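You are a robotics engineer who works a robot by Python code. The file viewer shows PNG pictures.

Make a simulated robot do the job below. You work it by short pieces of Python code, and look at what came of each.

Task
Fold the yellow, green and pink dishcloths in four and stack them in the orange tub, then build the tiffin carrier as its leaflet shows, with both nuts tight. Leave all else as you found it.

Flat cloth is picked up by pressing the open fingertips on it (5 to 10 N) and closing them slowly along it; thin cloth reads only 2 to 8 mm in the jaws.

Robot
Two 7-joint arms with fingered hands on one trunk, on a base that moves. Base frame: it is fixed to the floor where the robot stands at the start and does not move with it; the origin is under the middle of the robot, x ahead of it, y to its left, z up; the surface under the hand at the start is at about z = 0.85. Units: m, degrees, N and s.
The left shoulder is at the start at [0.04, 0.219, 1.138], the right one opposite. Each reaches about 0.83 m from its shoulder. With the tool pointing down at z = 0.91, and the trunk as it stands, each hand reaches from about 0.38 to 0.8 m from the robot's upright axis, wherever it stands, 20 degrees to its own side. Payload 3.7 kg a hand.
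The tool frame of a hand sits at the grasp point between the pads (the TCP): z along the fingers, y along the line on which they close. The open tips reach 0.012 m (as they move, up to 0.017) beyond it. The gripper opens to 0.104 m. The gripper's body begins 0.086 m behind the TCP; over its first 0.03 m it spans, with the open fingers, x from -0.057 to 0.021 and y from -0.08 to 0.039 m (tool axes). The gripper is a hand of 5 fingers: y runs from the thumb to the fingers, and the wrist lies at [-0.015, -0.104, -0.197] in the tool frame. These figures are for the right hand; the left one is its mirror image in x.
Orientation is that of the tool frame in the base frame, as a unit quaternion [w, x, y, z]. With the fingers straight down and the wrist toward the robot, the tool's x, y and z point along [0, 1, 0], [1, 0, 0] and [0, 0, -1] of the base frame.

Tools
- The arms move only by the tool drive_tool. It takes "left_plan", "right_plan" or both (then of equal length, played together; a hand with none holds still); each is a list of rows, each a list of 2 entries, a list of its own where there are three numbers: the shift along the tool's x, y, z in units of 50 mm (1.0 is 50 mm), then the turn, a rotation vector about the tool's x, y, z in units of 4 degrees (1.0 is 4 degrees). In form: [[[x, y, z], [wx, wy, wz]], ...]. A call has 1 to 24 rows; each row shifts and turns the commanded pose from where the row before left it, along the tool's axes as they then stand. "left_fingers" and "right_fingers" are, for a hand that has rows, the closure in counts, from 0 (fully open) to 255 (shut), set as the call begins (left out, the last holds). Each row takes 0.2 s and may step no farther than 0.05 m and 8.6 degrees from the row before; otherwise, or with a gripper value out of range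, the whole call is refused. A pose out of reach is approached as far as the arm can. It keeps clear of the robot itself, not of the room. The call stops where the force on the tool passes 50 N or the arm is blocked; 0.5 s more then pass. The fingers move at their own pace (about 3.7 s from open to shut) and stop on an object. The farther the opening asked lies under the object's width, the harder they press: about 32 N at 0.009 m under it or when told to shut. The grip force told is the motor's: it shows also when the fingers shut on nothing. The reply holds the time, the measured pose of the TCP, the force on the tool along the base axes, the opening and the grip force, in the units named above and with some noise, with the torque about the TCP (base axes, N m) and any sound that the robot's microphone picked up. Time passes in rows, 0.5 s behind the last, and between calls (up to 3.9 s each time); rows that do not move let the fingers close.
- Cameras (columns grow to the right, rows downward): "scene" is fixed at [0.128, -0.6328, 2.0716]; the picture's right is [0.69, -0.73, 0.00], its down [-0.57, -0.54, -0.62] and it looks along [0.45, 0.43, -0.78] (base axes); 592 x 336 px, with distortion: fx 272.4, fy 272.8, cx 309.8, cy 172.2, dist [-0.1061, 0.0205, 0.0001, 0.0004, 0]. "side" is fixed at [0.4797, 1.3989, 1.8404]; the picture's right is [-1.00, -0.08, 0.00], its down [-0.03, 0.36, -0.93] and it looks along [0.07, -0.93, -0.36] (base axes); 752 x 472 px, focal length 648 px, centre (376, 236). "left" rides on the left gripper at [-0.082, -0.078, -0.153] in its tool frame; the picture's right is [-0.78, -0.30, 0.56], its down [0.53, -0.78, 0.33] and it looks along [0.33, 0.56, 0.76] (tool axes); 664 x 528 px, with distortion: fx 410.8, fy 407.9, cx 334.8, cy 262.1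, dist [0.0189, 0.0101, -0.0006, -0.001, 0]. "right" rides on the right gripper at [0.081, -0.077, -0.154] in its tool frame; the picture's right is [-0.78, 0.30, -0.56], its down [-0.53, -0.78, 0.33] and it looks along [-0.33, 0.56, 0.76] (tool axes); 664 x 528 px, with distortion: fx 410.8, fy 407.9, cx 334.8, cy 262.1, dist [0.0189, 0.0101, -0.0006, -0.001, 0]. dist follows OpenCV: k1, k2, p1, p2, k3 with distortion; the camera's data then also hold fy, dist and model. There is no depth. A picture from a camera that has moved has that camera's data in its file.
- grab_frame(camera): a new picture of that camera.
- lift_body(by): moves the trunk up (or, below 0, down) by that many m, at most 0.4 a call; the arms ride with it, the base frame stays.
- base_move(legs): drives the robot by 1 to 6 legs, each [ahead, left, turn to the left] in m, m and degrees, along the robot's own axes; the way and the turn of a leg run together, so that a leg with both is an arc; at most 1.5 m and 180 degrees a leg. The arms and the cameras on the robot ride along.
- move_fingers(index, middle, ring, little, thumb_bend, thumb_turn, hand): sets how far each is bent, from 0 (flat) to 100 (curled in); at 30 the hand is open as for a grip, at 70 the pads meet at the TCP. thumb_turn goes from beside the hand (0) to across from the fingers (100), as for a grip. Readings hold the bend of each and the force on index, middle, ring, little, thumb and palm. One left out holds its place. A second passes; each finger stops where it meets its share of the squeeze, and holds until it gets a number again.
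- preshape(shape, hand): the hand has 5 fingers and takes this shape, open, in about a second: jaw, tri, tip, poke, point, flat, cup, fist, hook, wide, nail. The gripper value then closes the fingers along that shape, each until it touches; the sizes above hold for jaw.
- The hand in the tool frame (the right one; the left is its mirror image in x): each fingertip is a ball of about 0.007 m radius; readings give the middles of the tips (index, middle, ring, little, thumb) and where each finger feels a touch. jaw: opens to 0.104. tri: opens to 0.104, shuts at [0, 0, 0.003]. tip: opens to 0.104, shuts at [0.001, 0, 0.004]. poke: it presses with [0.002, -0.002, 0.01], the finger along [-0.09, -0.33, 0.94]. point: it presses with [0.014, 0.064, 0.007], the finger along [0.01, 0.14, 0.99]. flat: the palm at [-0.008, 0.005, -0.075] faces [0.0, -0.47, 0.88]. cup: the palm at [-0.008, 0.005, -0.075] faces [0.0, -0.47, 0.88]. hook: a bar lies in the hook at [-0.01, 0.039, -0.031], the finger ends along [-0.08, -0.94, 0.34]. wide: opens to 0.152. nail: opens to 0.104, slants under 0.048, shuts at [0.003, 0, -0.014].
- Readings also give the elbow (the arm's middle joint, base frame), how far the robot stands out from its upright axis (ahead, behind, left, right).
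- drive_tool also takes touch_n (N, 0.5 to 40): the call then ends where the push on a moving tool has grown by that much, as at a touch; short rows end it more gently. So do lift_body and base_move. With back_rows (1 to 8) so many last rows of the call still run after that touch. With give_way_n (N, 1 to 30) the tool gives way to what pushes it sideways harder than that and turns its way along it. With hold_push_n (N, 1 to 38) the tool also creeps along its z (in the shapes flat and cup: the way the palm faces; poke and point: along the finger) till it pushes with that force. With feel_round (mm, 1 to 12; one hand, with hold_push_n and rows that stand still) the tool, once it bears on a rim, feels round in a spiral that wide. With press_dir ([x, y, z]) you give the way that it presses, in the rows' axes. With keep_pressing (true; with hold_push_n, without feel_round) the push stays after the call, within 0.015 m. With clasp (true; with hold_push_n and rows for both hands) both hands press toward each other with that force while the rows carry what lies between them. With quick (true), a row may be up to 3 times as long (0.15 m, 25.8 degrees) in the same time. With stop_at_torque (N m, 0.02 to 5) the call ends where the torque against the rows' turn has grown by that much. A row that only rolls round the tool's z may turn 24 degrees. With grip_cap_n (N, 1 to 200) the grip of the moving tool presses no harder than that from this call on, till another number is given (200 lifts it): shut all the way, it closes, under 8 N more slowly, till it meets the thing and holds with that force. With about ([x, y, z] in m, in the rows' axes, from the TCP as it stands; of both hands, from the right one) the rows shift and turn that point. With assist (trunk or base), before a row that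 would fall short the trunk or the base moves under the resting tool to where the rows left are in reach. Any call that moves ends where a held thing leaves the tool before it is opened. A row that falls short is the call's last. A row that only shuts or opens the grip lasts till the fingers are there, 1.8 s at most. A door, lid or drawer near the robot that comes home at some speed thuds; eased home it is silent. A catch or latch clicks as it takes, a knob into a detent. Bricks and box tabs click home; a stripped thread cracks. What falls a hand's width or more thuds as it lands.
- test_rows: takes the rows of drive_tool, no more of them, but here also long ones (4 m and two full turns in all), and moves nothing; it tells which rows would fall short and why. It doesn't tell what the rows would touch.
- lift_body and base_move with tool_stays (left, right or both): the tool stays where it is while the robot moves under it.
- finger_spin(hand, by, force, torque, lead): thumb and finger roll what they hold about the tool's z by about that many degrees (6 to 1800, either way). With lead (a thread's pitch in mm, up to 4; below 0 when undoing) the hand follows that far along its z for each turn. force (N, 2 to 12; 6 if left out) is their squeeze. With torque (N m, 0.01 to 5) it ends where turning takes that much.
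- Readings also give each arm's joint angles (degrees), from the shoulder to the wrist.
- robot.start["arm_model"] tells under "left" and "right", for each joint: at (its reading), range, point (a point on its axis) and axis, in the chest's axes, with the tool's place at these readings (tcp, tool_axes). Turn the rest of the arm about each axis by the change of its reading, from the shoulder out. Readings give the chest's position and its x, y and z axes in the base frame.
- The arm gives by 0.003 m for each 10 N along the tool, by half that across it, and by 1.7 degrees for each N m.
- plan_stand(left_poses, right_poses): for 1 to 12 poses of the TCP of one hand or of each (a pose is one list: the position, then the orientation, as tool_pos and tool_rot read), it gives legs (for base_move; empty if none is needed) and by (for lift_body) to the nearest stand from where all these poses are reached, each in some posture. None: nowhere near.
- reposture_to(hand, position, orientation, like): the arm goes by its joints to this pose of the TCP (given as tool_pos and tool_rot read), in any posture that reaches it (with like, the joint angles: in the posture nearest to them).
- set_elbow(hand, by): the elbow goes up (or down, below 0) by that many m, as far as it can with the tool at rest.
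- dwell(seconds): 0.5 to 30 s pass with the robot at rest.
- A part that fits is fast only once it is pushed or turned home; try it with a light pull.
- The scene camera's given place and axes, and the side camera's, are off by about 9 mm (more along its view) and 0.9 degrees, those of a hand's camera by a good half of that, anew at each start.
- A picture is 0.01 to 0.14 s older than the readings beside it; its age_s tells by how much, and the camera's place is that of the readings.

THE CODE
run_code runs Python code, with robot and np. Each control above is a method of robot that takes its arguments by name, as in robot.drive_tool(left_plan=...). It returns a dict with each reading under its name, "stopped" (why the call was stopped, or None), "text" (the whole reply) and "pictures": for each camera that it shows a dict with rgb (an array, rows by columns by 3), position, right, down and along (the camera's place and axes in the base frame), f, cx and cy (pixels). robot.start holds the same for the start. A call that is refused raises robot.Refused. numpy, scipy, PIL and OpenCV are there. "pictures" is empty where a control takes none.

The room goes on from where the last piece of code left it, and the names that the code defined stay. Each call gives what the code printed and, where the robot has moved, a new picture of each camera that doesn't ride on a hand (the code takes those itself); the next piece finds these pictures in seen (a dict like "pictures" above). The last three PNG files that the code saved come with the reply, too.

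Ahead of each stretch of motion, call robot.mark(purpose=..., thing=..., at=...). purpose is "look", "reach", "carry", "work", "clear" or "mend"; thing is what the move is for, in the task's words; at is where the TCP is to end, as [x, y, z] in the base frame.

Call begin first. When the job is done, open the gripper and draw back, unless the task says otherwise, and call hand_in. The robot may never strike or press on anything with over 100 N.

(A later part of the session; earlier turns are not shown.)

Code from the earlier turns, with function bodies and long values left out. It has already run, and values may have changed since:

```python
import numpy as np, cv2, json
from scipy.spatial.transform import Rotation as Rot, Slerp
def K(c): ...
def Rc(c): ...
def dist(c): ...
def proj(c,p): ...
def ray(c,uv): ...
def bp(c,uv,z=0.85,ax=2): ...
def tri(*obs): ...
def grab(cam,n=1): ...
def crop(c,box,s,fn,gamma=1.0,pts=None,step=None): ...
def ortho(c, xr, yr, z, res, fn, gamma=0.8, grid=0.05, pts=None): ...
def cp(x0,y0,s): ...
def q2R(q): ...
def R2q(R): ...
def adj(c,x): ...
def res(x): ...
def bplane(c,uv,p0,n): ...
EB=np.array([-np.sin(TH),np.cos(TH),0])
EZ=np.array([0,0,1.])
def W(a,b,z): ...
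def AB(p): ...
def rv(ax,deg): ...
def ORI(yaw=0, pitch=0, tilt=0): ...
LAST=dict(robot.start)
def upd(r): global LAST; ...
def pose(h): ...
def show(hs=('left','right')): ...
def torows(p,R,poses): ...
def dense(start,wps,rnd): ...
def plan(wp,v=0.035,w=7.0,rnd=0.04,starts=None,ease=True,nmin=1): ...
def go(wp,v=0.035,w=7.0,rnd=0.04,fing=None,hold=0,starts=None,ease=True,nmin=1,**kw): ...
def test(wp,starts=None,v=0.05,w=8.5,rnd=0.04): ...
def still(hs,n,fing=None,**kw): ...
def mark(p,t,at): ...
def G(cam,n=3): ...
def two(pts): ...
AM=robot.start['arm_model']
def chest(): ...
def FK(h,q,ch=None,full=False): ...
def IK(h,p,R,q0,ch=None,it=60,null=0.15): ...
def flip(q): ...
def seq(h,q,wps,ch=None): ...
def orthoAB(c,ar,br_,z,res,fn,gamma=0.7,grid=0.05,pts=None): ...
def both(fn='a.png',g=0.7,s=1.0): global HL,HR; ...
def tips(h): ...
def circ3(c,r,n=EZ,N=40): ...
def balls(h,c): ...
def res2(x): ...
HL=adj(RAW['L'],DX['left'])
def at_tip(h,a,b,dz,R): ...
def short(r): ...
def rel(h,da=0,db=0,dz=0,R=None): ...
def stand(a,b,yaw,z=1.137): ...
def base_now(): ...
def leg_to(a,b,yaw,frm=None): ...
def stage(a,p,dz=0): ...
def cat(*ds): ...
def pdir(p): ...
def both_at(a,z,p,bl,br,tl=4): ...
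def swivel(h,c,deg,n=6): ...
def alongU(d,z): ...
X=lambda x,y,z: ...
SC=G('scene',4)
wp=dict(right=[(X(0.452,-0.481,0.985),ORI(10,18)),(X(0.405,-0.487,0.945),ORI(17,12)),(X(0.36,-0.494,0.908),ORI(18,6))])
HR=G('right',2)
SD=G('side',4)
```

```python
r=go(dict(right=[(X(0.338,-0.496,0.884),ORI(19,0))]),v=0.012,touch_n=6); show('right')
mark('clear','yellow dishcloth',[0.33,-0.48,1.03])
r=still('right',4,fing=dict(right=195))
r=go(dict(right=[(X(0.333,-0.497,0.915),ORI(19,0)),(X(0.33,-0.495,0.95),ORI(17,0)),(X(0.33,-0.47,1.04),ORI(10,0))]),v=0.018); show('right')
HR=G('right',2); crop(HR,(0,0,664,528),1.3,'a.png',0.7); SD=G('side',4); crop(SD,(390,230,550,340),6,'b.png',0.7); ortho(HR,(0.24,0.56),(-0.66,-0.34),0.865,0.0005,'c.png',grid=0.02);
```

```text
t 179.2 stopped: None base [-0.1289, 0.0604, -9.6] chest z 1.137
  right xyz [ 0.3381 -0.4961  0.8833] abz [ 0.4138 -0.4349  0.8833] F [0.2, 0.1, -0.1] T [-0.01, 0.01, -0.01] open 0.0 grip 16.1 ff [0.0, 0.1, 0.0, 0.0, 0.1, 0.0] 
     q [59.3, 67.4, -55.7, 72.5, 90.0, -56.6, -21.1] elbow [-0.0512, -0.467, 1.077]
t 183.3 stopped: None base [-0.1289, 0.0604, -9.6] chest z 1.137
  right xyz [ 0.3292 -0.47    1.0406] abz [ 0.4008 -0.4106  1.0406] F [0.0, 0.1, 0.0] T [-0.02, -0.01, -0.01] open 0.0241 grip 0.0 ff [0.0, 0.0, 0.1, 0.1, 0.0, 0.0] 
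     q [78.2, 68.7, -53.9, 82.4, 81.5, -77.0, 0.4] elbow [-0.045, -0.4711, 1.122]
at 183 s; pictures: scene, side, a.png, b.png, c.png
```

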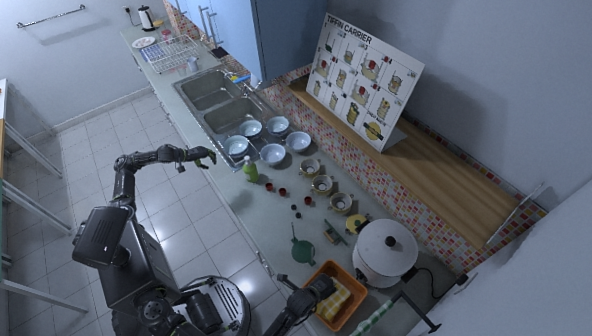

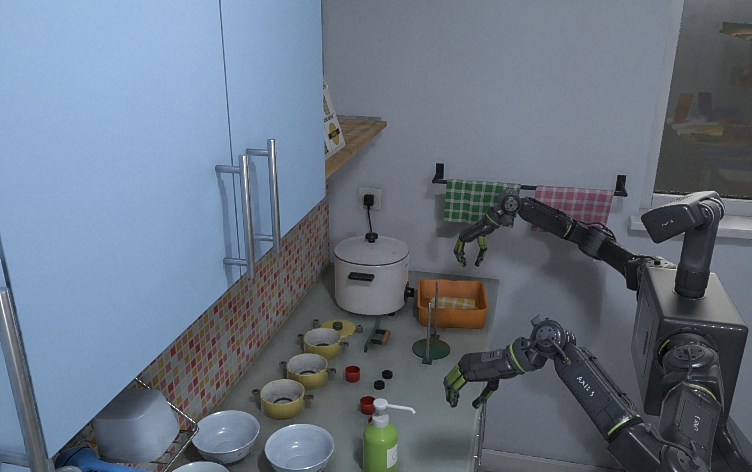

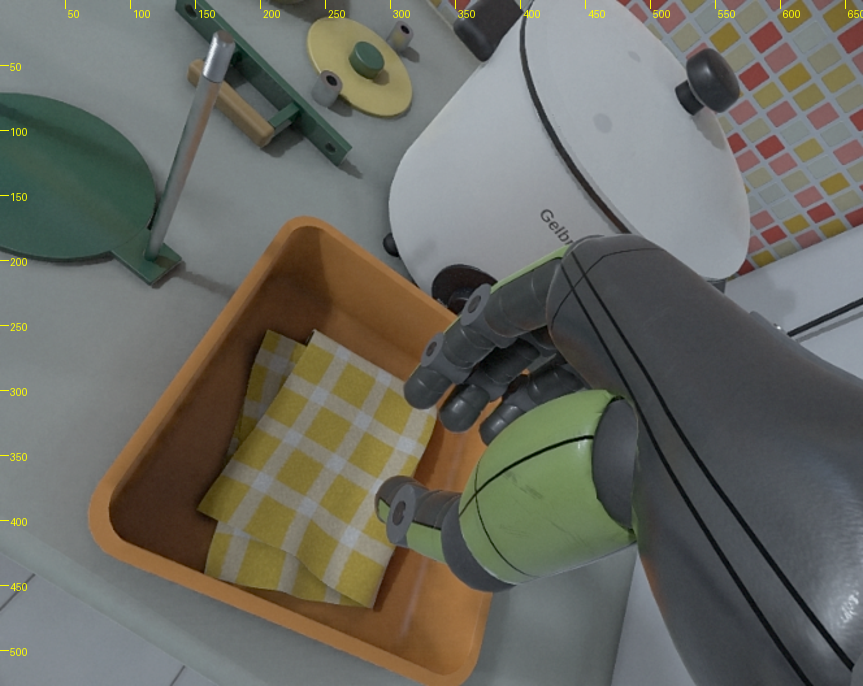

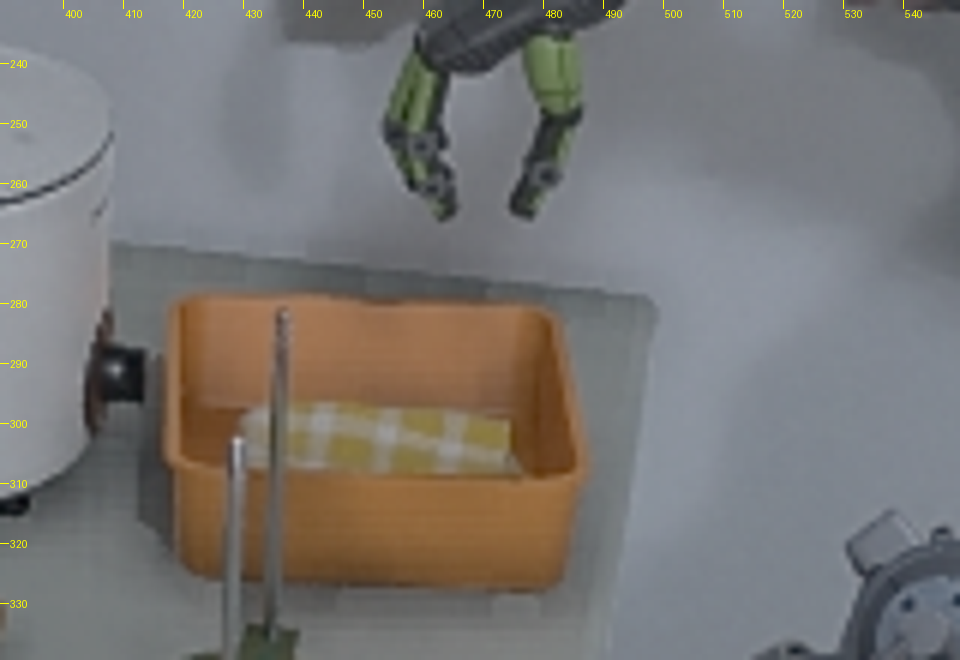

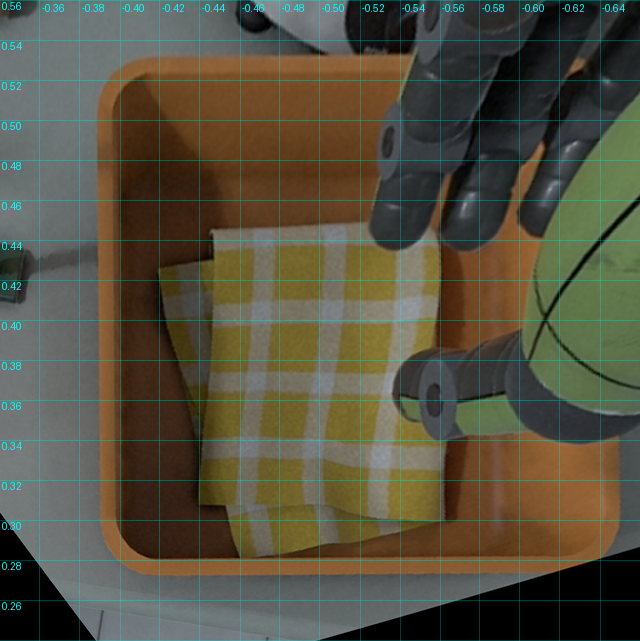

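```python
FL=np.diag([-1.,-1,1])
def UP(yaw,e,tilt=0): return ORI(yaw,90+e,0)@FL@rv([0,0,1],tilt)
SD=G('side',10); crop(SD,(425,165,625,245),7,'a.png',0.7)
rng=np.random.default_rng(0)
def sols(h,p,R,ch,n=14):
    out=[]; rg=np.array(AM[h]['range'])
    for k in range(n):
        q0=np.r_[rng.uniform([40,10,-100,50],[110,60,-40,110]),rng.uniform([-150,-90,-160],[150,90,160])]
        q,e,a=IK(h,p,R,q0,ch,it=45,null=0.03)
        if e<0.002 and a<1: out.append(q)
    return out
for st_ in [(-0.03,-0.06,-62),(-0.02,-0.10,-70)]:
    ch=stand(*st_,z=1.2); print(st_)
    for h,p,R in [('left',W(0.487,-0.60,1.115),UP(-90,22)),('right',W(0.292,-0.60,1.115),UP(-78,22))]:
        for q in sols(h,p,R,ch,8):
            f=FK(h,q,ch,True); print(' ',h,np.round(q),'elb',np.round(AB(f[2][3]),2),'wr',np.round(AB(f[2][5]),2))
```

```text
(-0.03, -0.06, -62)
  left [  99.   45. -116.   81.  156.    6.  125.] elb [ 0.48 -0.1   1.23] wr [ 0.47 -0.38  1.14]
  left [  84.   48.  -92.   81.   49.  -10. -141.] elb [ 0.48 -0.09  1.18] wr [ 0.47 -0.38  1.14]
  left [ 47.  29. -25.  81.  56. -42. 167.] elb [ 0.41 -0.11  1.02] wr [ 0.47 -0.38  1.14]
  left [  66.   45.  -64.   81. -118.   21.   10.] elb [ 0.47 -0.09  1.11] wr [ 0.47 -0.38  1.14]
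  left [ 101.   44. -120.   81.  -35.   -7.  -42.] elb [ 0.48 -0.1   1.24] wr [ 0.47 -0.38  1.14]
  left [  94.   46. -109.   81.    5.   -6.  -88.] elb [ 0.48 -0.09  1.21] wr [ 0.47 -0.38  1.14]
  left [  92.   47. -105.   81.   22.   -6. -107.] elb [ 0.48 -0.09  1.2 ] wr [ 0.47 -0.38  1.14]
  right [  67.   -6.  -72.   76.  -14.  -94. -102.] elb [-0.02 -0.43  1.08] wr [ 0.26 -0.38  1.14]
  right [ 110.  -14. -130.   76.   47.  -80.  -57.] elb [ 0.01 -0.41  1.29] wr [ 0.26 -0.38  1.14]
  right [  98.   -7. -113.   76. -150.   89.  111.] elb [-0.01 -0.44  1.24] wr [ 0.26 -0.38  1.14]
  right [  45.  -20.  -41.   76.  -47.  -80. -126.] elb [ 0.   -0.33  1.  ] wr [ 0.26 -0.38  1.14]
(-0.02, -0.1, -70)
  left [ 29.  31.   0. 100.  51. -54. 167.] elb [ 0.4  -0.15  0.97] wr [ 0.47 -0.38  1.14]
  left [  76.   68.  -84.  100.   32.  -15. -126.] elb [ 0.51 -0.09  1.17] wr [ 0.47 -0.38  1.14]
  left [ 31.  17.  12. 100.  45. -65. 155.] elb [ 0.35 -0.19  0.95] wr [ 0.47 -0.38  1.14]
  left [ 117.   60. -139.  100.  -33.  -15.  -43.] elb [ 0.51 -0.11  1.26] wr [ 0.47 -0.38  1.14]
  left [  92.   67. -104.  100.   13.  -13. -101.] elb [ 0.52 -0.09  1.2 ] wr [ 0.47 -0.38  1.14]
  left [ 112.   63. -131.  100.  -23.  -14.  -56.] elb [ 0.51 -0.11  1.25] wr [ 0.47 -0.38  1.14]
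  left [ 110.   64. -128.  100.  160.   13.  120.] elb [ 0.51 -0.11  1.24] wr [ 0.47 -0.38  1.14]
  left [ 33.   9.  19. 100.  41. -71. 148.] elb [ 0.32 -0.22  0.95] wr [ 0.47 -0.38  1.14]
  right [  54.  -19.  -63.   76.  -30.  -91. -113.] elb [-0.01 -0.4   1.04] wr [ 0.26 -0.38  1.14]
  right [  95.  -16. -107.   76. -154.   93.  108.] elb [-0.01 -0.46  1.22] wr [ 0.26 -0.38  1.14]
  right [  95.  -16. -108.   76. -153.   92.  109.] elb [-0.01 -0.45  1.22] wr [ 0.26 -0.38  1.14]
  right [ 70. -14. -81.  76.  -8. -97. -97.] elb [-0.02 -0.45  1.1 ] wr [ 0.26 -0.38  1.14]
  right [  94.  -16. -107.   76. -155.   93.  108.] elb [-0.01 -0.46  1.22] wr [ 0.26 -0.38  1.14]
  right [  94.  -16. -107.   76. -154.   93.  108.] elb [-0.01 -0.46  1.22] wr [ 0.26 -0.38  1.14]
  right [  51.  -21.  -60.   76.  -35.  -89. -116.] elb [-0.01 -0.38  1.03] wr [ 0.26 -0.38  1.14]
at 183 s; pictures: a.png
```

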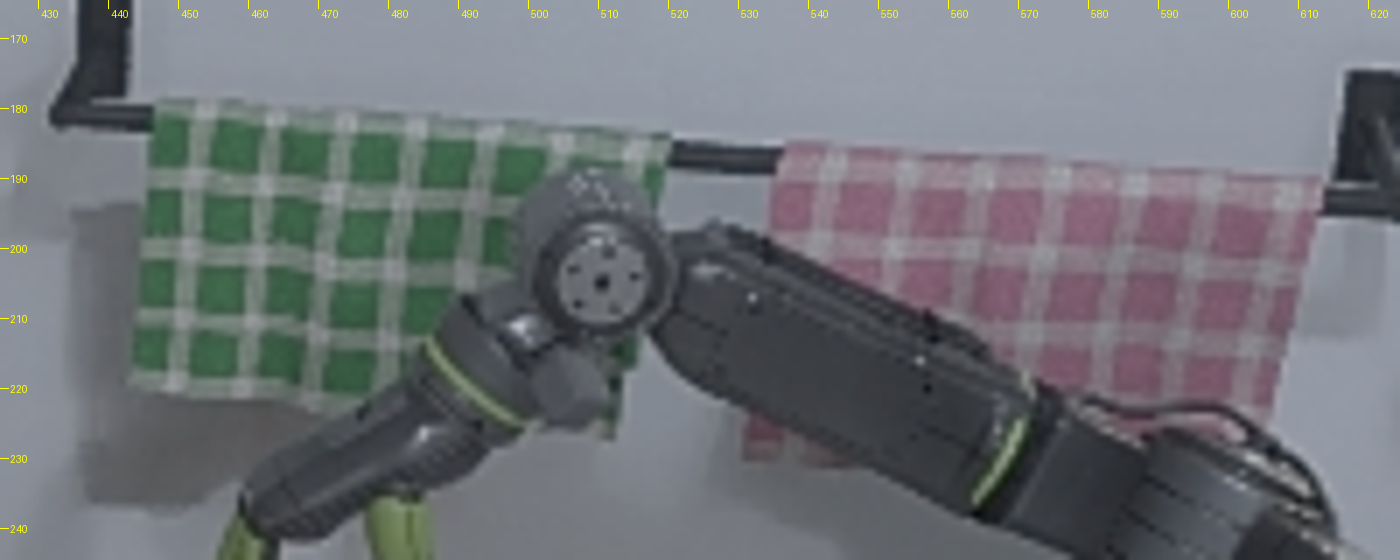

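```python
print('green',AB(bplane(SD,[(443,219.7),(512.5,227),(446.5,179.5),(520,183.5)],W(0,-0.597,0),EB)),AB(bplane(SD,(515.5,217),W(0,-0.612,0),EB)))
print('pink',AB(bplane(SD,[(530.5,230.3),(604.5,234),(535.5,185),(613.5,189.5)],W(0,-0.597,0),EB)))
def track(h,q,wps,ch,pr=True):
    p,R=FK(h,q,ch)
    for k,(p2,R2) in enumerate(wps):
        pl=plan({h:[(p2,R2)]},0.04,8,0,{h:(p,R)},False)[h]; worst=0; mx=0
        for pp,RR_ in pl:
            q2,e,a=IK(h,pp,RR_,q,ch,it=14,null=0.03); mx=max(mx,np.abs(q2-q).max()); q=q2; worst=max(worst,e+a*0.002)
        p,R=p2,R2; f=FK(h,q,ch,True)
        if pr: print(' ',h,np.round(AB(p2),2),np.round(q),'err %.3f step %.0f'%(worst,mx),'elb',np.round(AB(f[2][3]),2),'wr',np.round(AB(f[2][5]),2))
    return q
def rebase(pR,chA,chB):
    p,R=pR; M=chB[1]@chA[1].T; return (chB[0]+M@(p-chA[0]),M@R)
SG=(-0.03,-0.06,-62); SF=(-0.137,0.039,0)
chG=stand(*SG,z=1.227); chF=stand(*SF,z=1.227); ch0=stand(*SF,z=1.137)
preG=dict(left=(W(0.487,-0.49,1.17),UP(-85,15)),right=(W(0.292,-0.49,1.17),UP(-80,15)))
ready={h:rebase(preG[h],chG,ch0) for h in preG}
def mid(A,B,t,ax=None): 
    w=Rot.from_matrix(A[1].T@B[1]).as_rotvec(); return (A[0]+(B[0]-A[0])*t,A[1]@Rot.from_rotvec(w*t).as_matrix())
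way=dict(left=[(W(0.40,0.33,1.13),ORI(-15,65)@rv([0,0,1],-90)),ready['left']],right=[(W(0.38,-0.16,1.15),ORI(-5,60)@rv([0,0,1],90)),ready['right']])
for h,yw,aa,bb in (('left',5,0.487,0.19),('right',10,0.292,-0.005)):
    q=track(h,np.array(LAST[h+'_joint angles']),way[h],ch0)
    q=track(h,q,[(W(aa,-0.60,1.115),UP(-90+yw,22)),(W(aa,-0.55,1.16),UP(-90+yw,10)),(W(aa-0.03,-0.44,1.30),UP(-90+yw,-15))],chG)
    q=track(h,q,[(W(0.33,bb,1.13),UP(yw,-45)),(W(0.48,bb,0.98),UP(yw,-45)),(W(0.35,bb,0.875),UP(yw,-35))],chF)
```

```text
green [[ 0.516  -0.597   1.1057]
 [ 0.2856 -0.597   1.1007]
 [ 0.5102 -0.597   1.2465]
 [ 0.2738 -0.597   1.2505]] [[ 0.279  -0.612   1.1311]]
pink [[ 0.2272 -0.597   1.0946]
 [-0.0027 -0.597   1.1035]
 [ 0.2252 -0.597   1.2491]
 [-0.0108 -0.597   1.2523]]
  left [0.4  0.33 1.13] [  65.   56.  -46.  129.   20. -101.  140.] err 0.000 step 9 elb [0.08 0.51 1.07] wr [0.19 0.28 1.2 ]
  left [0.49 0.29 1.08] [ 35.  22.   2. 108.  43. -75. 170.] err 0.000 step 5 elb [0.09 0.38 0.91] wr [0.28 0.36 1.13]
  left [ 0.49 -0.6   1.12] [ 39.   8.   1.  83.  37. -53. 153.] err 0.000 step 7 elb [ 0.32 -0.16  1.  ] wr [ 0.45 -0.38  1.14]
  left [ 0.49 -0.55  1.16] [ 44.  11.   3.  95.  32. -80. 163.] err 0.000 step 13 elb [ 0.35 -0.16  1.02] wr [ 0.45 -0.34  1.23]
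  left [ 0.46 -0.44  1.3 ] [  75.   22.   -7.   98.   45. -113.  170.] err 0.111 step 12 elb [ 0.42 -0.19  1.17] wr [ 0.42 -0.27  1.46]
  left [0.33 0.19 1.13] [  66.  -21.   15.  113.  -99. -113.  127.] err 0.382 step 42 elb [0.18 0.15 1.12] wr [0.23 0.25 1.39]
  left [0.48 0.19 0.98] [  55.  -21.   22.   70.  -36. -109.  170.] err 0.347 step 16 elb [0.16 0.15 1.07] wr [0.42 0.2  1.19]
  left [0.35 0.19 0.88] [  13.  -21.    3.  108.  -27. -100.  170.] err 0.049 step 10 elb [-0.01  0.15  0.94] wr [0.25 0.18 1.07]
  right [ 0.38 -0.16  1.15] [ 113.   32.  -97.  118.   51. -113.  170.] err 0.083 step 19 elb [ 0.16 -0.33  1.25] wr [ 0.2  -0.04  1.23]
  right [0.39 0.12 1.08] [ 30. -21. -34.  90. -66. -93. 170.] err 0.276 step 32 elb [ 0.06 -0.06  0.89] wr [0.25 0.1  1.05]
  right [ 0.29 -0.6   1.12] [ 30. -21. -16.  79. -70. -65. 170.] err 0.272 step 4 elb [-0.02 -0.28  0.98] wr [ 0.18 -0.47  1.08]
  right [ 0.29 -0.55  1.16] [ 39. -21. -21.  85. -61. -92. 170.] err 0.279 step 14 elb [-0.   -0.32  1.01] wr [ 0.2  -0.45  1.18]
  right [ 0.26 -0.44  1.3 ] [  78.  -21.  -11.   83.  -74. -113.  170.] err 0.416 step 12 elb [ 0.04 -0.4   1.19] wr [ 0.14 -0.44  1.46]
  right [ 0.33 -0.01  1.13] [  66.  -21.    4.  103. -104. -113.  120.] err 0.479 step 7 elb [ 0.18 -0.07  1.12] wr [ 0.27 -0.1   1.4 ]
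  right [ 0.48 -0.    0.98] [  54.  -21.    9.   63.  -25. -109.  170.] err 0.446 step 25 elb [ 0.15 -0.07  1.07] wr [ 0.42 -0.05  1.19]
  right [ 0.35 -0.01  0.88] [  12.  -21.  -10.  102.  -24. -100.  170.] err 0.071 step 11 elb [-0.02 -0.06  0.94] wr [ 0.25 -0.03  1.06]
at 183 s; pictures: none, as the robot has not moved
```

```python
way=dict(left=[(W(0.40,0.30,1.13),ORI(-15,65)@rv([0,0,1],90)),ready['left']],right=[(W(0.38,-0.10,1.15),ORI(-5,60)@rv([0,0,1],-90)),ready['right']])
for h,yw,aa,bb in (('left',5,0.495,0.19),('right',10,0.305,0.0)):
    q=track(h,np.array(LAST[h+'_joint angles']),way[h],ch0)
    q=track(h,q,[(W(aa,-0.60,1.115),UP(-90+yw,22)),(W(aa,-0.55,1.16),UP(-90+yw,10)),(W(aa-0.03,-0.44,1.30),UP(-90+yw,-15))],chG)
    q=track(h,q,[(W(0.33,bb,1.13),UP(yw,-35)),(W(0.48,bb,0.98),UP(yw,-45)),(W(0.35,bb,0.875),UP(yw,-35))],chF)
```

```text
left [0.4  0.3  1.13] [  66.   70.  -43.  102.  119.  -52. -105.] err 0.000 step 15 elb [0.02 0.55 1.1 ] wr [0.26 0.45 1.23]
  left [0.49 0.29 1.08] [  64.   63.  -59.  108.   54.  -37. -151.] err 0.000 step 6 elb [0.05 0.54 1.08] wr [0.28 0.36 1.13]
  left [ 0.5  -0.6   1.12] [  64.   44.  -65.   82.   42.  -21. -150.] err 0.000 step 8 elb [ 0.47 -0.09  1.13] wr [ 0.46 -0.38  1.14]
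  left [ 0.5  -0.55  1.16] [  78.   54.  -73.   93.   61.  -38. -155.] err 0.000 step 10 elb [ 0.49 -0.05  1.19] wr [ 0.46 -0.34  1.23]
  left [ 0.46 -0.44  1.3 ] [ 107.   55.  -70.   94.   91.  -87. -161.] err 0.000 step 10 elb [ 0.49 -0.04  1.29] wr [ 0.44 -0.28  1.45]
  left [0.33 0.19 1.13] [102.  39. -85. 116.  87. -95. -99.] err 0.000 step 11 elb [0.15 0.45 1.28] wr [0.23 0.17 1.33]
  left [0.48 0.19 0.98] [  87.   23.  -93.   69.   83.  -81. -128.] err 0.000 step 11 elb [0.2  0.37 1.21] wr [0.42 0.17 1.19]
  left [0.35 0.19 0.88] [  76.   36. -103.  108.   54.  -72.  -95.] err 0.000 step 10 elb [0.16 0.43 1.16] wr [0.25 0.17 1.07]
  right [ 0.38 -0.1   1.15] [ 84.  55. -56. 122.  67. -59. -36.] err 0.000 step 7 elb [ 0.1  -0.43  1.13] wr [ 0.21 -0.19  1.26]
  right [0.39 0.12 1.08] [ 106.  -15. -107.   84.   47. -102.  -64.] err 0.000 step 6 elb [ 0.19 -0.08  1.22] wr [0.19 0.2  1.13]
  right [ 0.3  -0.6   1.12] [  96.  -13. -118.   68.   33.  -87.  -65.] err 0.000 step 5 elb [ 0.02 -0.42  1.25] wr [ 0.28 -0.38  1.14]
  right [ 0.3  -0.55  1.16] [ 103.  -11. -105.   75.   46.  -93.  -73.] err 0.000 step 7 elb [ 0.01 -0.42  1.29] wr [ 0.28 -0.34  1.23]
  right [ 0.27 -0.44  1.3 ] [ 120.  -13.  -81.   70.   79. -109.  -85.] err 0.000 step 7 elb [-0.   -0.38  1.39] wr [ 0.26 -0.28  1.45]
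  right [ 0.33 -0.    1.13] [ 103.   24.  -85.  110.   87.  -91. -105.] err 0.000 step 10 elb [ 0.19 -0.29  1.3 ] wr [ 0.23 -0.    1.33]
  right [0.48 0.   0.98] [  88.   10.  -93.   61.   84.  -80. -138.] err 0.000 step 12 elb [ 0.22 -0.21  1.21] wr [0.41 0.   1.19]
  right [ 0.35 -0.    0.88] [  78.   22. -104.  101.   56.  -70. -101.] err 0.000 step 11 elb [ 0.19 -0.28  1.16] wr [ 0.25 -0.    1.07]
at 183 s; pictures: none, as the robot has not moved
```

```python
mark('reach','green dishcloth',W(0.305,-0.60,1.12))
r=upd(robot.lift_body(by=0.088))
r=upd(robot.preshape(shape='tri',hand='left')); r=upd(robot.preshape(shape='tri',hand='right'))
preG=dict(left=(W(0.48,-0.47,1.18),UP(-88,12)),right=(W(0.27,-0.48,1.18),UP(-68,12)))
ready={h:rebase(preG[h],chG,chest()) for h in preG}
way=dict(left=[(W(0.41,0.30,1.2),ORI(-15,65)@rv([0,0,1],90)),ready['left']],right=[(W(0.38,-0.10,1.22),ORI(-5,60)@rv([0,0,1],-90)),ready['right']])
print({h:AB(ready[h][0]) for h in ready})
t=test(way)
if not short(t):
    r=go(way,v=0.045,w=8.3,rnd=0.08,fing=dict(left=80,right=80)); show(); print(short(r)); print(LAST['left_fingertips'],LAST['right_fingertips'])
```

```text
{'left': array([0.4677, 0.2922, 1.1776]), 'right': array([0.3773, 0.1024, 1.1777])}
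every row is in reach
left fingertips at the last pose, as now bent (base frame): [[0.526, 0.212, 1.122], [0.516, 0.197, 1.12], [0.448, 0.226, 1.173], [0.437, 0.22, 1.174], [0.498, 0.22, 1.236]]
right fingertips at the last pose, as now bent (base frame): [[0.4, 0.027, 1.121], [0.405, 0.044, 1.121], [0.342, 0.078, 1.173], [0.338, 0.091, 1.173], [0.377, 0.043, 1.237]]
t 194.3 stopped: None base [-0.1289, 0.0604, -9.6] chest z 1.2248
  left xyz [0.5086 0.2143 1.177 ] abz [0.4673 0.2937 1.177 ] F [-1.0, 0.7, 0.7] T [0.06, -0.02, 0.0] open 0.073 grip 0.0 ff [0.0, 0.1, 0.0, 0.1, 0.1, 0.0] 
     q [62.5, 66.6, -53.0, 110.8, 64.7, -42.0, -159.6] elbow [0.1221, 0.5271, 1.171]
  right xyz [0.3882 0.0397 1.1779] abz [0.3767 0.1019 1.1779] F [0.3, 0.3, 0.1] T [-0.07, 0.05, -0.04] open 0.0743 grip 0.0 ff [0.0, 0.0, 0.1, 0.0, 0.1, 0.1] 
     q [104.6, -3.1, -99.3, 103.0, 41.5, -101.4, -69.9] elbow [0.1819, -0.1779, 1.3022]
[]
[[-0.0086, 0.0417, 0.0038], [0.0089, 0.0431, 0.0042], [0.0258, -0.0068, -0.0559], [0.036, -0.007, -0.0623], [-0.0002, -0.044, 0.003]] [[0.0096, 0.0426, 0.0042], [-0.0096, 0.0427, 0.0046], [-0.0253, -0.007, -0.055], [-0.0357, -0.0077, -0.0615], [0.0004, -0.043, 0.0042]]
at 194 s; pictures: scene, side
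```

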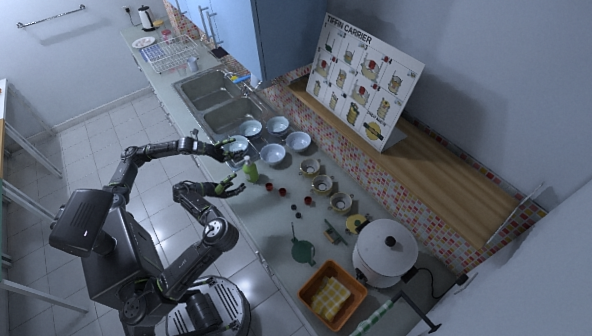

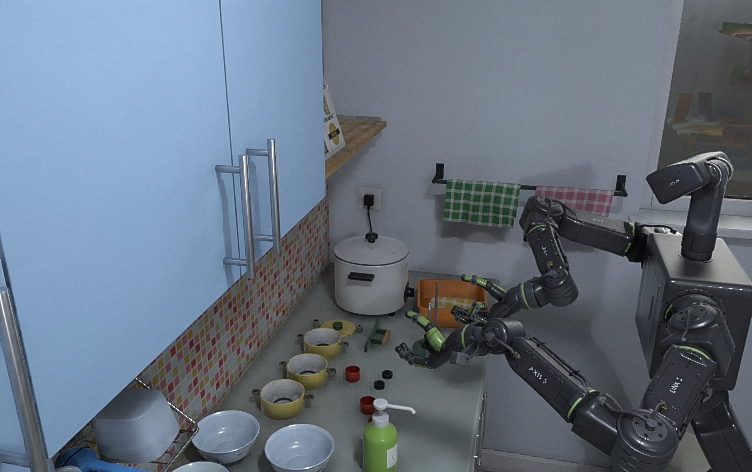

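```python
r=upd(robot.base_move(legs=[leg_to(*SG)])); show()
both('a.png'); SD=G('side',4); crop(SD,(390,140,660,340),4,'b.png',0.7)
```

```text
t 197.6 stopped: None base [-0.0384, -0.0602, -72.1] chest z 1.2249
  left xyz [ 0.3952 -0.5508  1.1772] abz [ 0.479  -0.4797  1.1772] F [0.0, 1.3, 0.5] T [-0.02, -0.07, 0.01] open 0.073 grip 0.0 ff [0.0, 0.0, 0.0, 0.0, 0.0, 0.0] 
     q [62.5, 66.7, -53.0, 110.8, 64.7, -42.0, -159.5] elbow [0.4931, -0.0641, 1.1711]
  right xyz [ 0.1847 -0.5241  1.1782] abz [ 0.267  -0.4874  1.1782] F [0.1, 0.0, 0.0] T [0.0, 0.05, -0.02] open 0.0743 grip 0.0 ff [0.1, 0.0, 0.0, 0.0, 0.1, 0.0] 
     q [104.7, -3.2, -99.3, 103.0, 41.5, -101.4, -69.8] elbow [-0.104, -0.4431, 1.3021]
at 198 s; pictures: scene, side, a.png, b.png
```

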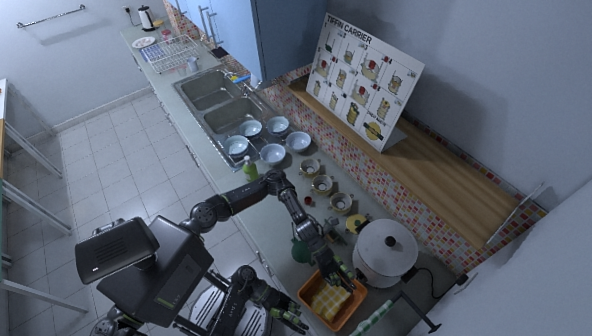

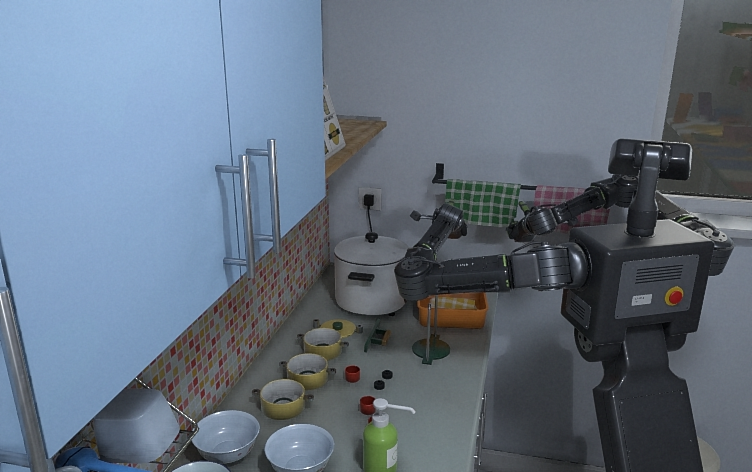

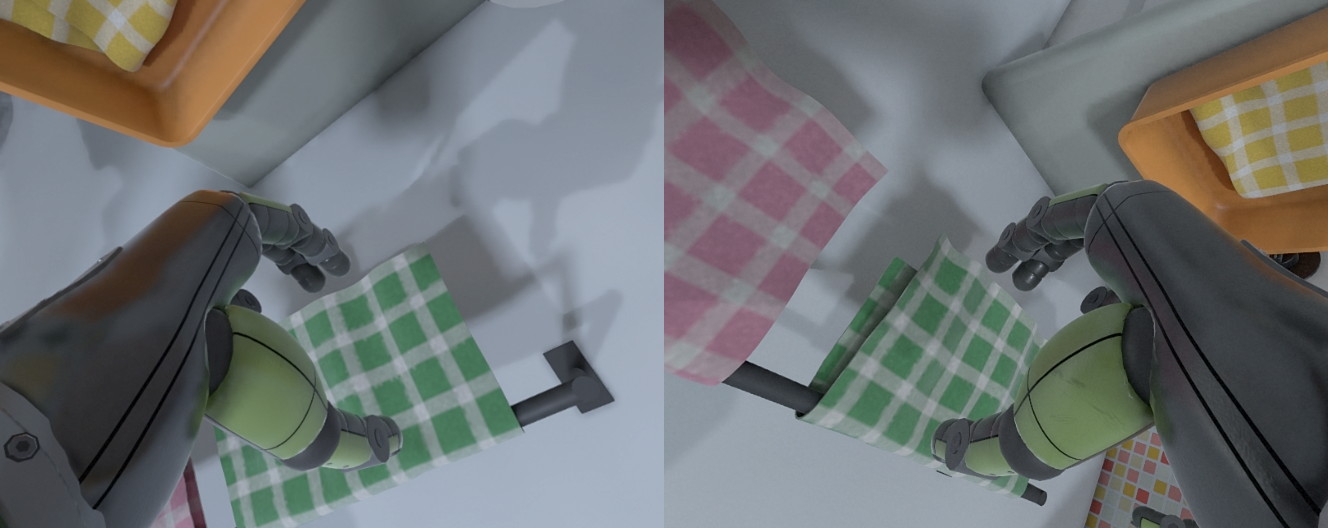

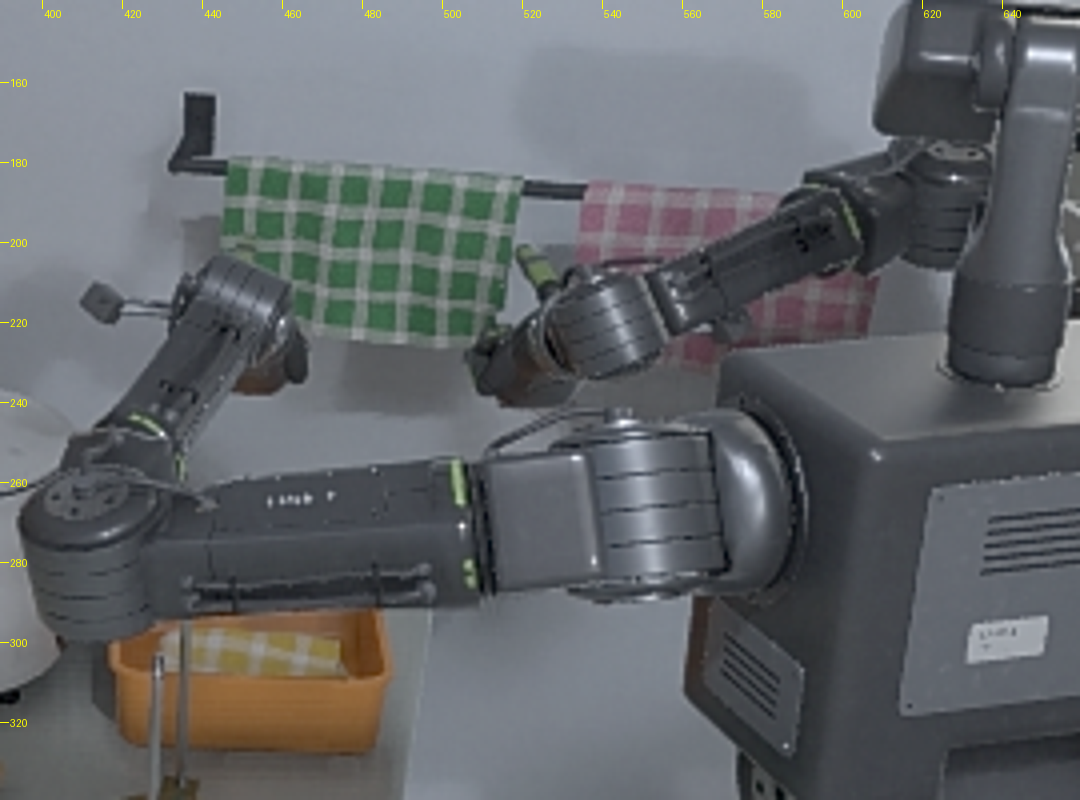

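```python
for n,o in dict(GL=((HL,(424.5,243)),(SD,(443,219.7))),GR=((HR,(277,236)),(SD,(512.5,227))),GRb=((HR,(233,256)),(SD,(515.5,217))),top=((HL,(523,432)),(SD,(446.5,179.5))),PL=((HR,(224,170)),(SD,(530.5,230.3)))).items():
    p,e=tri(*o); print(n,AB(p),e)
print(AB(bplane(HL,[(424.5,243),(400,252),(370,270),(340,287),(310,303)],1.103*EZ,EZ)))
print(AB(bplane(HR,[(277,236),(290,249),(312,268),(340,293)],1.100*EZ,EZ)))
crop(HL,(260,200,480,400),4,'a.png',0.7); crop(HR,(180,180,400,380),4,'b.png',0.7)
```

```text
GL [ 0.5169 -0.6056  1.1073] [0.0044 0.0044]
GR [ 0.2858 -0.5916  1.1044] [0.0016 0.0016]
GRb [ 0.2791 -0.6182  1.1292] [0.0003 0.0003]
top [ 0.5101 -0.5869  1.2503] [0.0014 0.0014]
PL [ 0.2274 -0.594   1.0961] [0.0005 0.0005]
[[ 0.5141 -0.6308  1.103 ]
 [ 0.4952 -0.6178  1.103 ]
 [ 0.4665 -0.6157  1.103 ]
 [ 0.4377 -0.6115  1.103 ]
 [ 0.4093 -0.6052  1.103 ]]
[[ 0.294  -0.6041  1.1   ]
 [ 0.3112 -0.605   1.1   ]
 [ 0.3383 -0.6027  1.1   ]
 [ 0.3784 -0.6004  1.1   ]]
at 198 s; pictures: a.png, b.png
```

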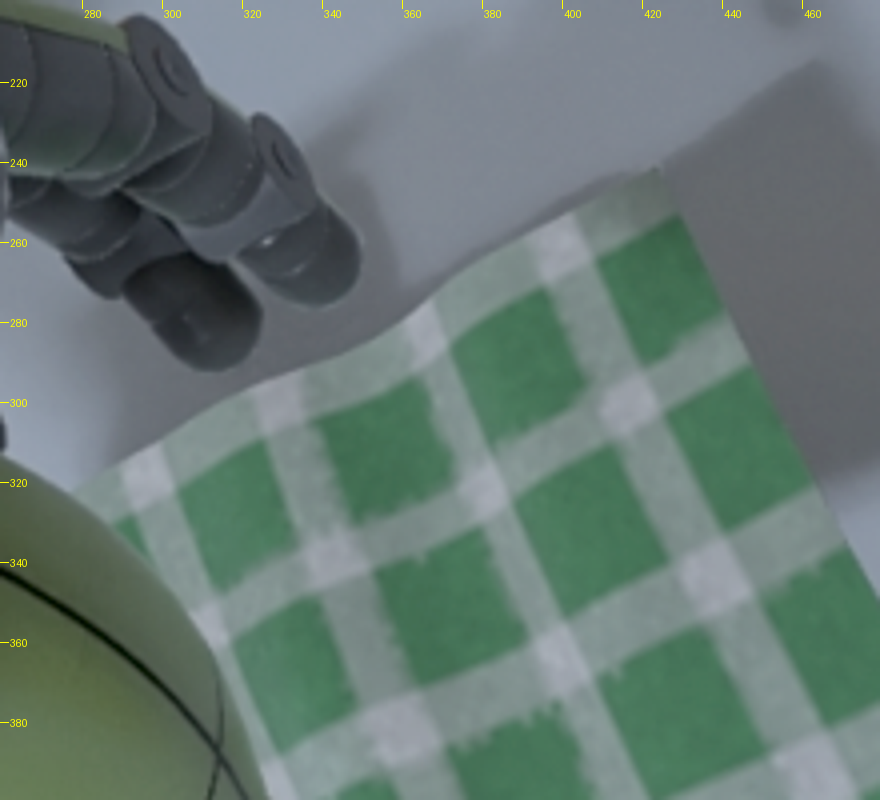

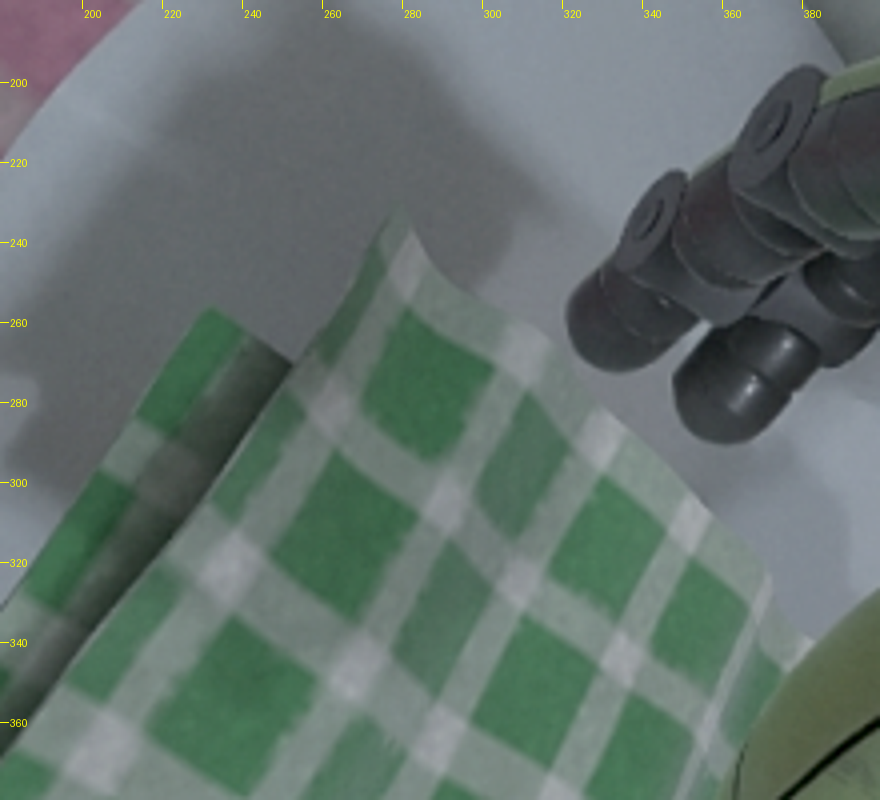

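```python
def fp(a,b,z,R,hy=0.043): return (W(a,b,z)-R@np.array([0,hy,0.004]),R)
def scoop(aL,aR,pts,yL=-90,yR=-72): return dict(left=[fp(aL,b,z+0.003,UP(yL,e)) for b,z,e in pts],right=[fp(aR,b+0.004,z,UP(yR,e)) for b,z,e in pts])
s1=scoop(0.497,0.307,[(-0.57,1.083,30),(-0.628,1.084,32),(-0.626,1.111,32)])
s2=scoop(0.497,0.307,[(-0.585,1.119,28)])
t=test(cat(s1,s2))
if not short(t):
    r=go(s1,v=0.02,rnd=0.012,touch_n=6); show(); both('a.png'); print(AB(tips('left')[[0,1,4]]),AB(tips('right')[[0,1,4]]))
    crop(HL,(260,200,480,460),3.5,'b.png',0.7); crop(HR,(180,200,400,460),3.5,'c.png',0.7)
```

```text
every row is in reach
left fingertips at the last pose, as now bent (base frame): [[0.404, -0.659, 1.123], [0.386, -0.657, 1.122], [0.382, -0.579, 1.138], [0.372, -0.571, 1.136], [0.401, -0.617, 1.199]]
right fingertips at the last pose, as now bent (base frame): [[0.199, -0.625, 1.119], [0.217, -0.622, 1.119], [0.222, -0.545, 1.136], [0.231, -0.537, 1.134], [0.202, -0.583, 1.195]]
t 205.5 stopped: None base [-0.0384, -0.0602, -72.0] chest z 1.2241
  left xyz [ 0.3915 -0.6729  1.1487] abz [ 0.4951 -0.6008  1.1487] F [0.5, 1.5, 0.4] T [0.02, -0.06, -0.07] open 0.073 grip 0.0 ff [0.1, 0.0, 0.0, 0.1, 0.0, 0.0] 
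     q [64.6, 47.6, -66.8, 82.3, 42.6, -7.2, -149.9] elbow [0.4582, -0.1579, 1.1342]
  right xyz [ 0.1983 -0.6382  1.1442] abz [ 0.2988 -0.5978  1.1442] F [0.2, 0.0, -0.4] T [-0.05, 0.06, -0.06] open 0.0743 grip 0.0 ff [0.0, 0.0, 0.1, 0.0, 0.0, 0.0] 
     q [79.5, -1.4, -95.0, 81.0, -4.7, -92.2, -83.3] elbow [-0.1121, -0.451, 1.1651]
[[ 0.5037 -0.6262  1.1154]
 [ 0.4862 -0.6272  1.1144]
 [ 0.4953 -0.58    1.1876]] [[ 0.2979 -0.6256  1.1103]
 [ 0.3162 -0.62    1.1105]
 [ 0.2924 -0.5796  1.1829]]
at 205 s; pictures: scene, side, a.png, b.png, c.png
```

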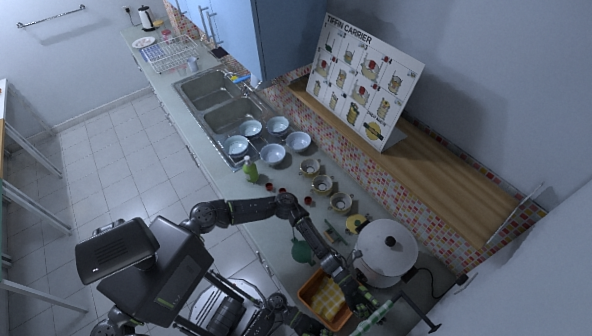

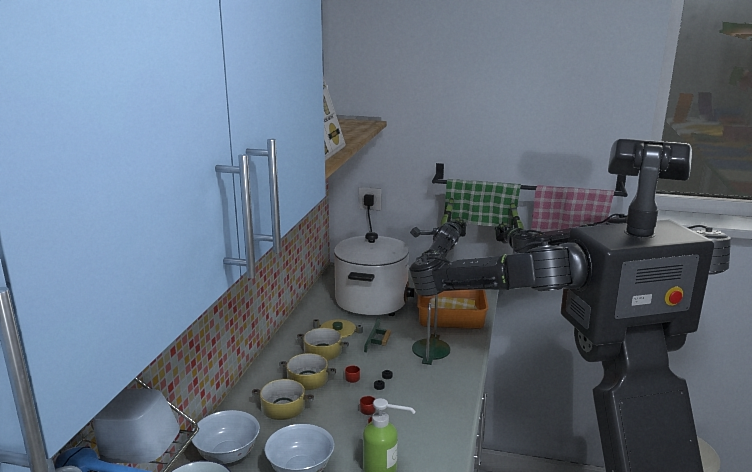

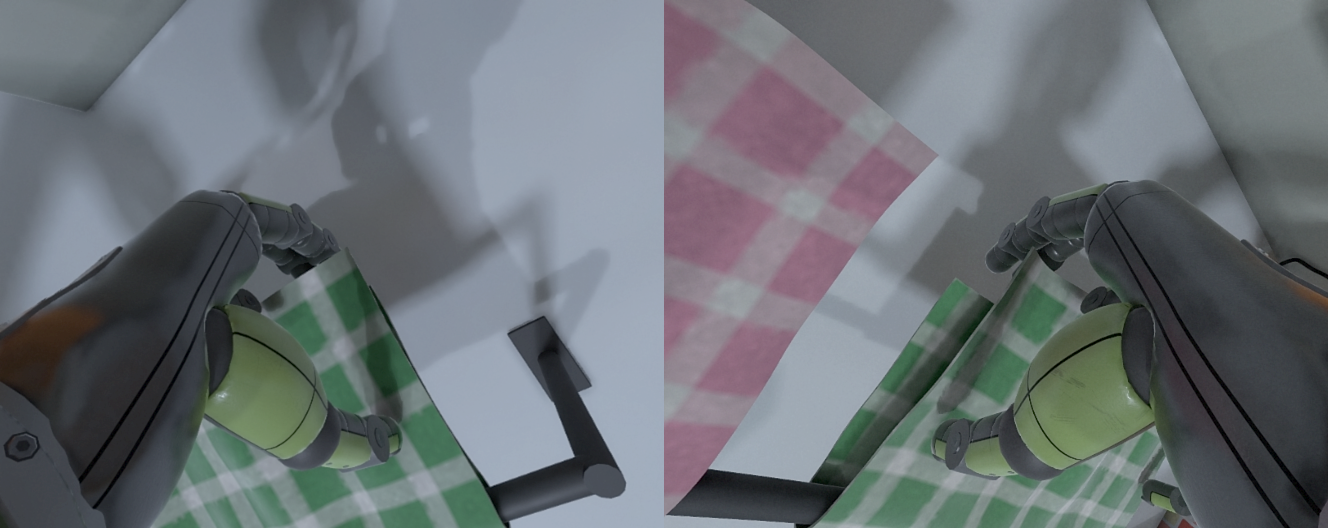

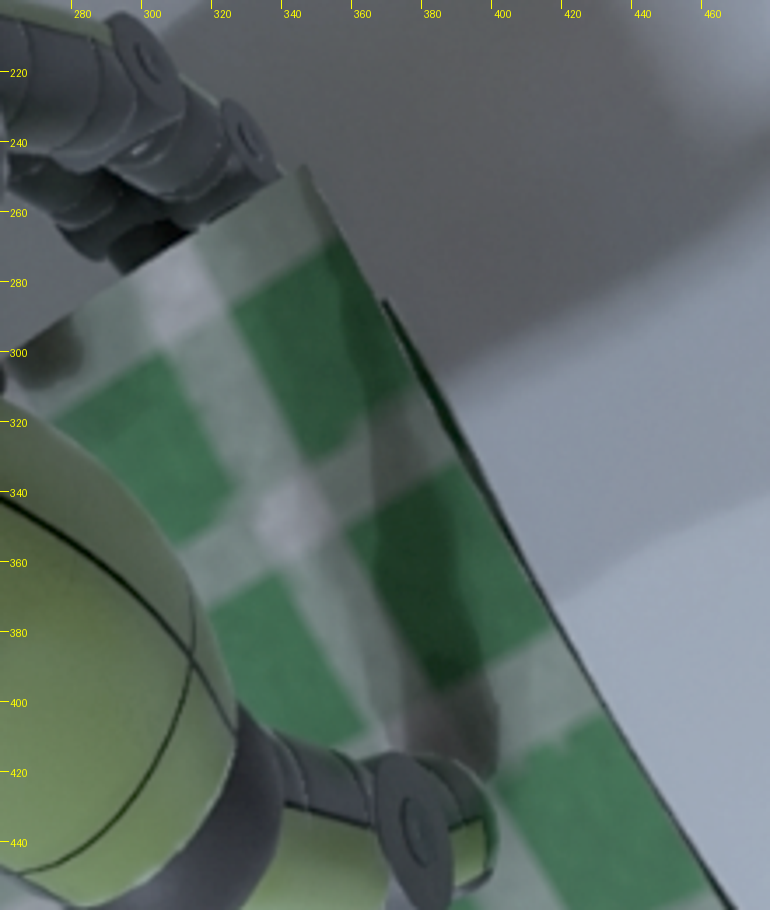

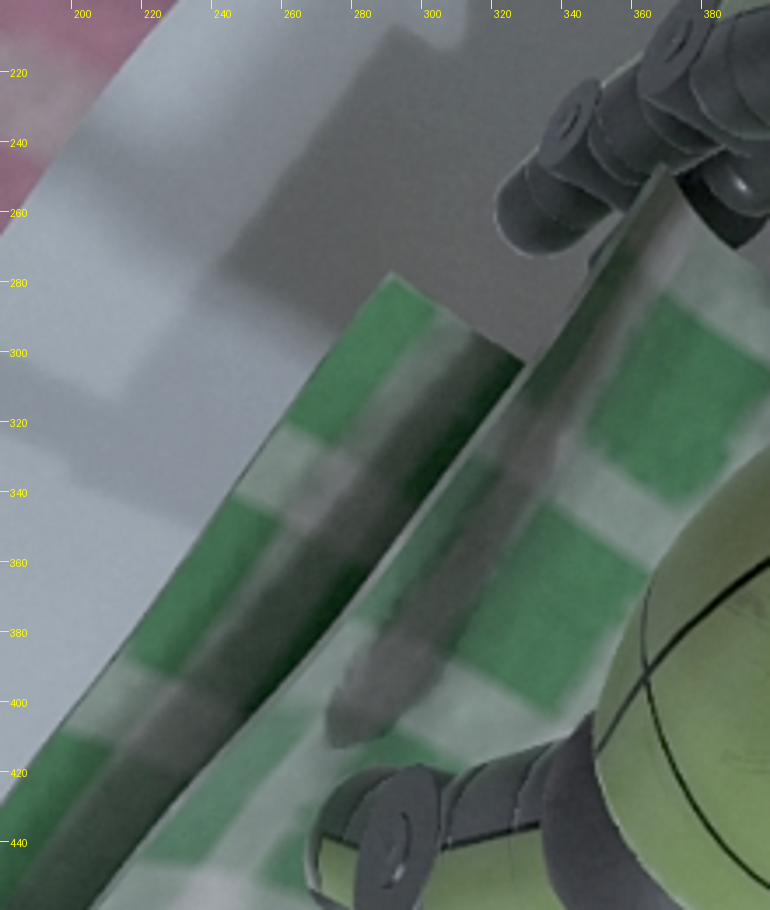

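```python
print('L',AB(bplane(HL,(346,247),W(0,-0.60,0),EB)),AB(bplane(HL,(346,247),W(0,-0.61,0),EB)),'R',AB(bplane(HR,(369,247),W(0,-0.592,0),EB)),AB(bplane(HR,(369,247),W(0,-0.60,0),EB)))
s2=scoop(0.497,0.308,[(-0.60,1.115,31),(-0.58,1.121,29)])
r=go(s2,v=0.012,rnd=0.01)
both('a.png')
r=go(dict(left=[rel('left',0,0.004,-0.011)],right=[rel('right',0,0.004,-0.011)]),nmin=12,hold=2,ease=False,fing=dict(left=255,right=255),grip_cap_n=16); show(); print(LAST['left_fingertips'],LAST['right_fingertips'])
both('b.png')
```

```text
L [[ 0.52   -0.6     1.1125]] [[ 0.5169 -0.61    1.1116]] R [[ 0.286  -0.592   1.1002]] [[ 0.2928 -0.6     1.0987]]
t 213.4 stopped: None base [-0.0384, -0.0601, -72.0] chest z 1.2251
  left xyz [ 0.4017 -0.6246  1.1493] abz [ 0.4974 -0.5515  1.1493] F [0.3, 1.1, 1.0] T [0.09, -0.06, -0.03] open 0.0 grip 16.3 ff [0.1, 0.0, 0.0, 0.1, 0.0, 0.0] 
     q [61.9, 56.6, -65.1, 93.5, 42.5, -11.2, -147.2] elbow [0.478, -0.112, 1.1441]
  right xyz [ 0.2066 -0.5897  1.1479] abz [ 0.2992 -0.5486  1.1479] F [0.0, 0.1, -0.2] T [-0.03, 0.05, -0.01] open 0.0 grip 15.9 ff [0.0, 0.0, 0.0, 0.0, 0.0, 0.1] 
     q [76.7, -4.1, -90.7, 86.8, -5.2, -100.0, -87.9] elbow [-0.099, -0.4419, 1.1531]
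[[-0.0037, 0.0004, 0.0031], [0.0091, -0.0003, 0.0045], [0.0252, -0.0044, -0.0648], [0.0373, -0.0052, -0.0708], [0.0011, -0.0076, 0.0038]] [[0.0075, 0.0012, 0.0052], [-0.0079, 0.0008, 0.0054], [-0.0243, -0.004, -0.0645], [-0.0369, -0.0053, -0.0701], [0.0002, -0.0081, 0.0033]]
at 213 s; pictures: scene, side, a.png, b.png
```

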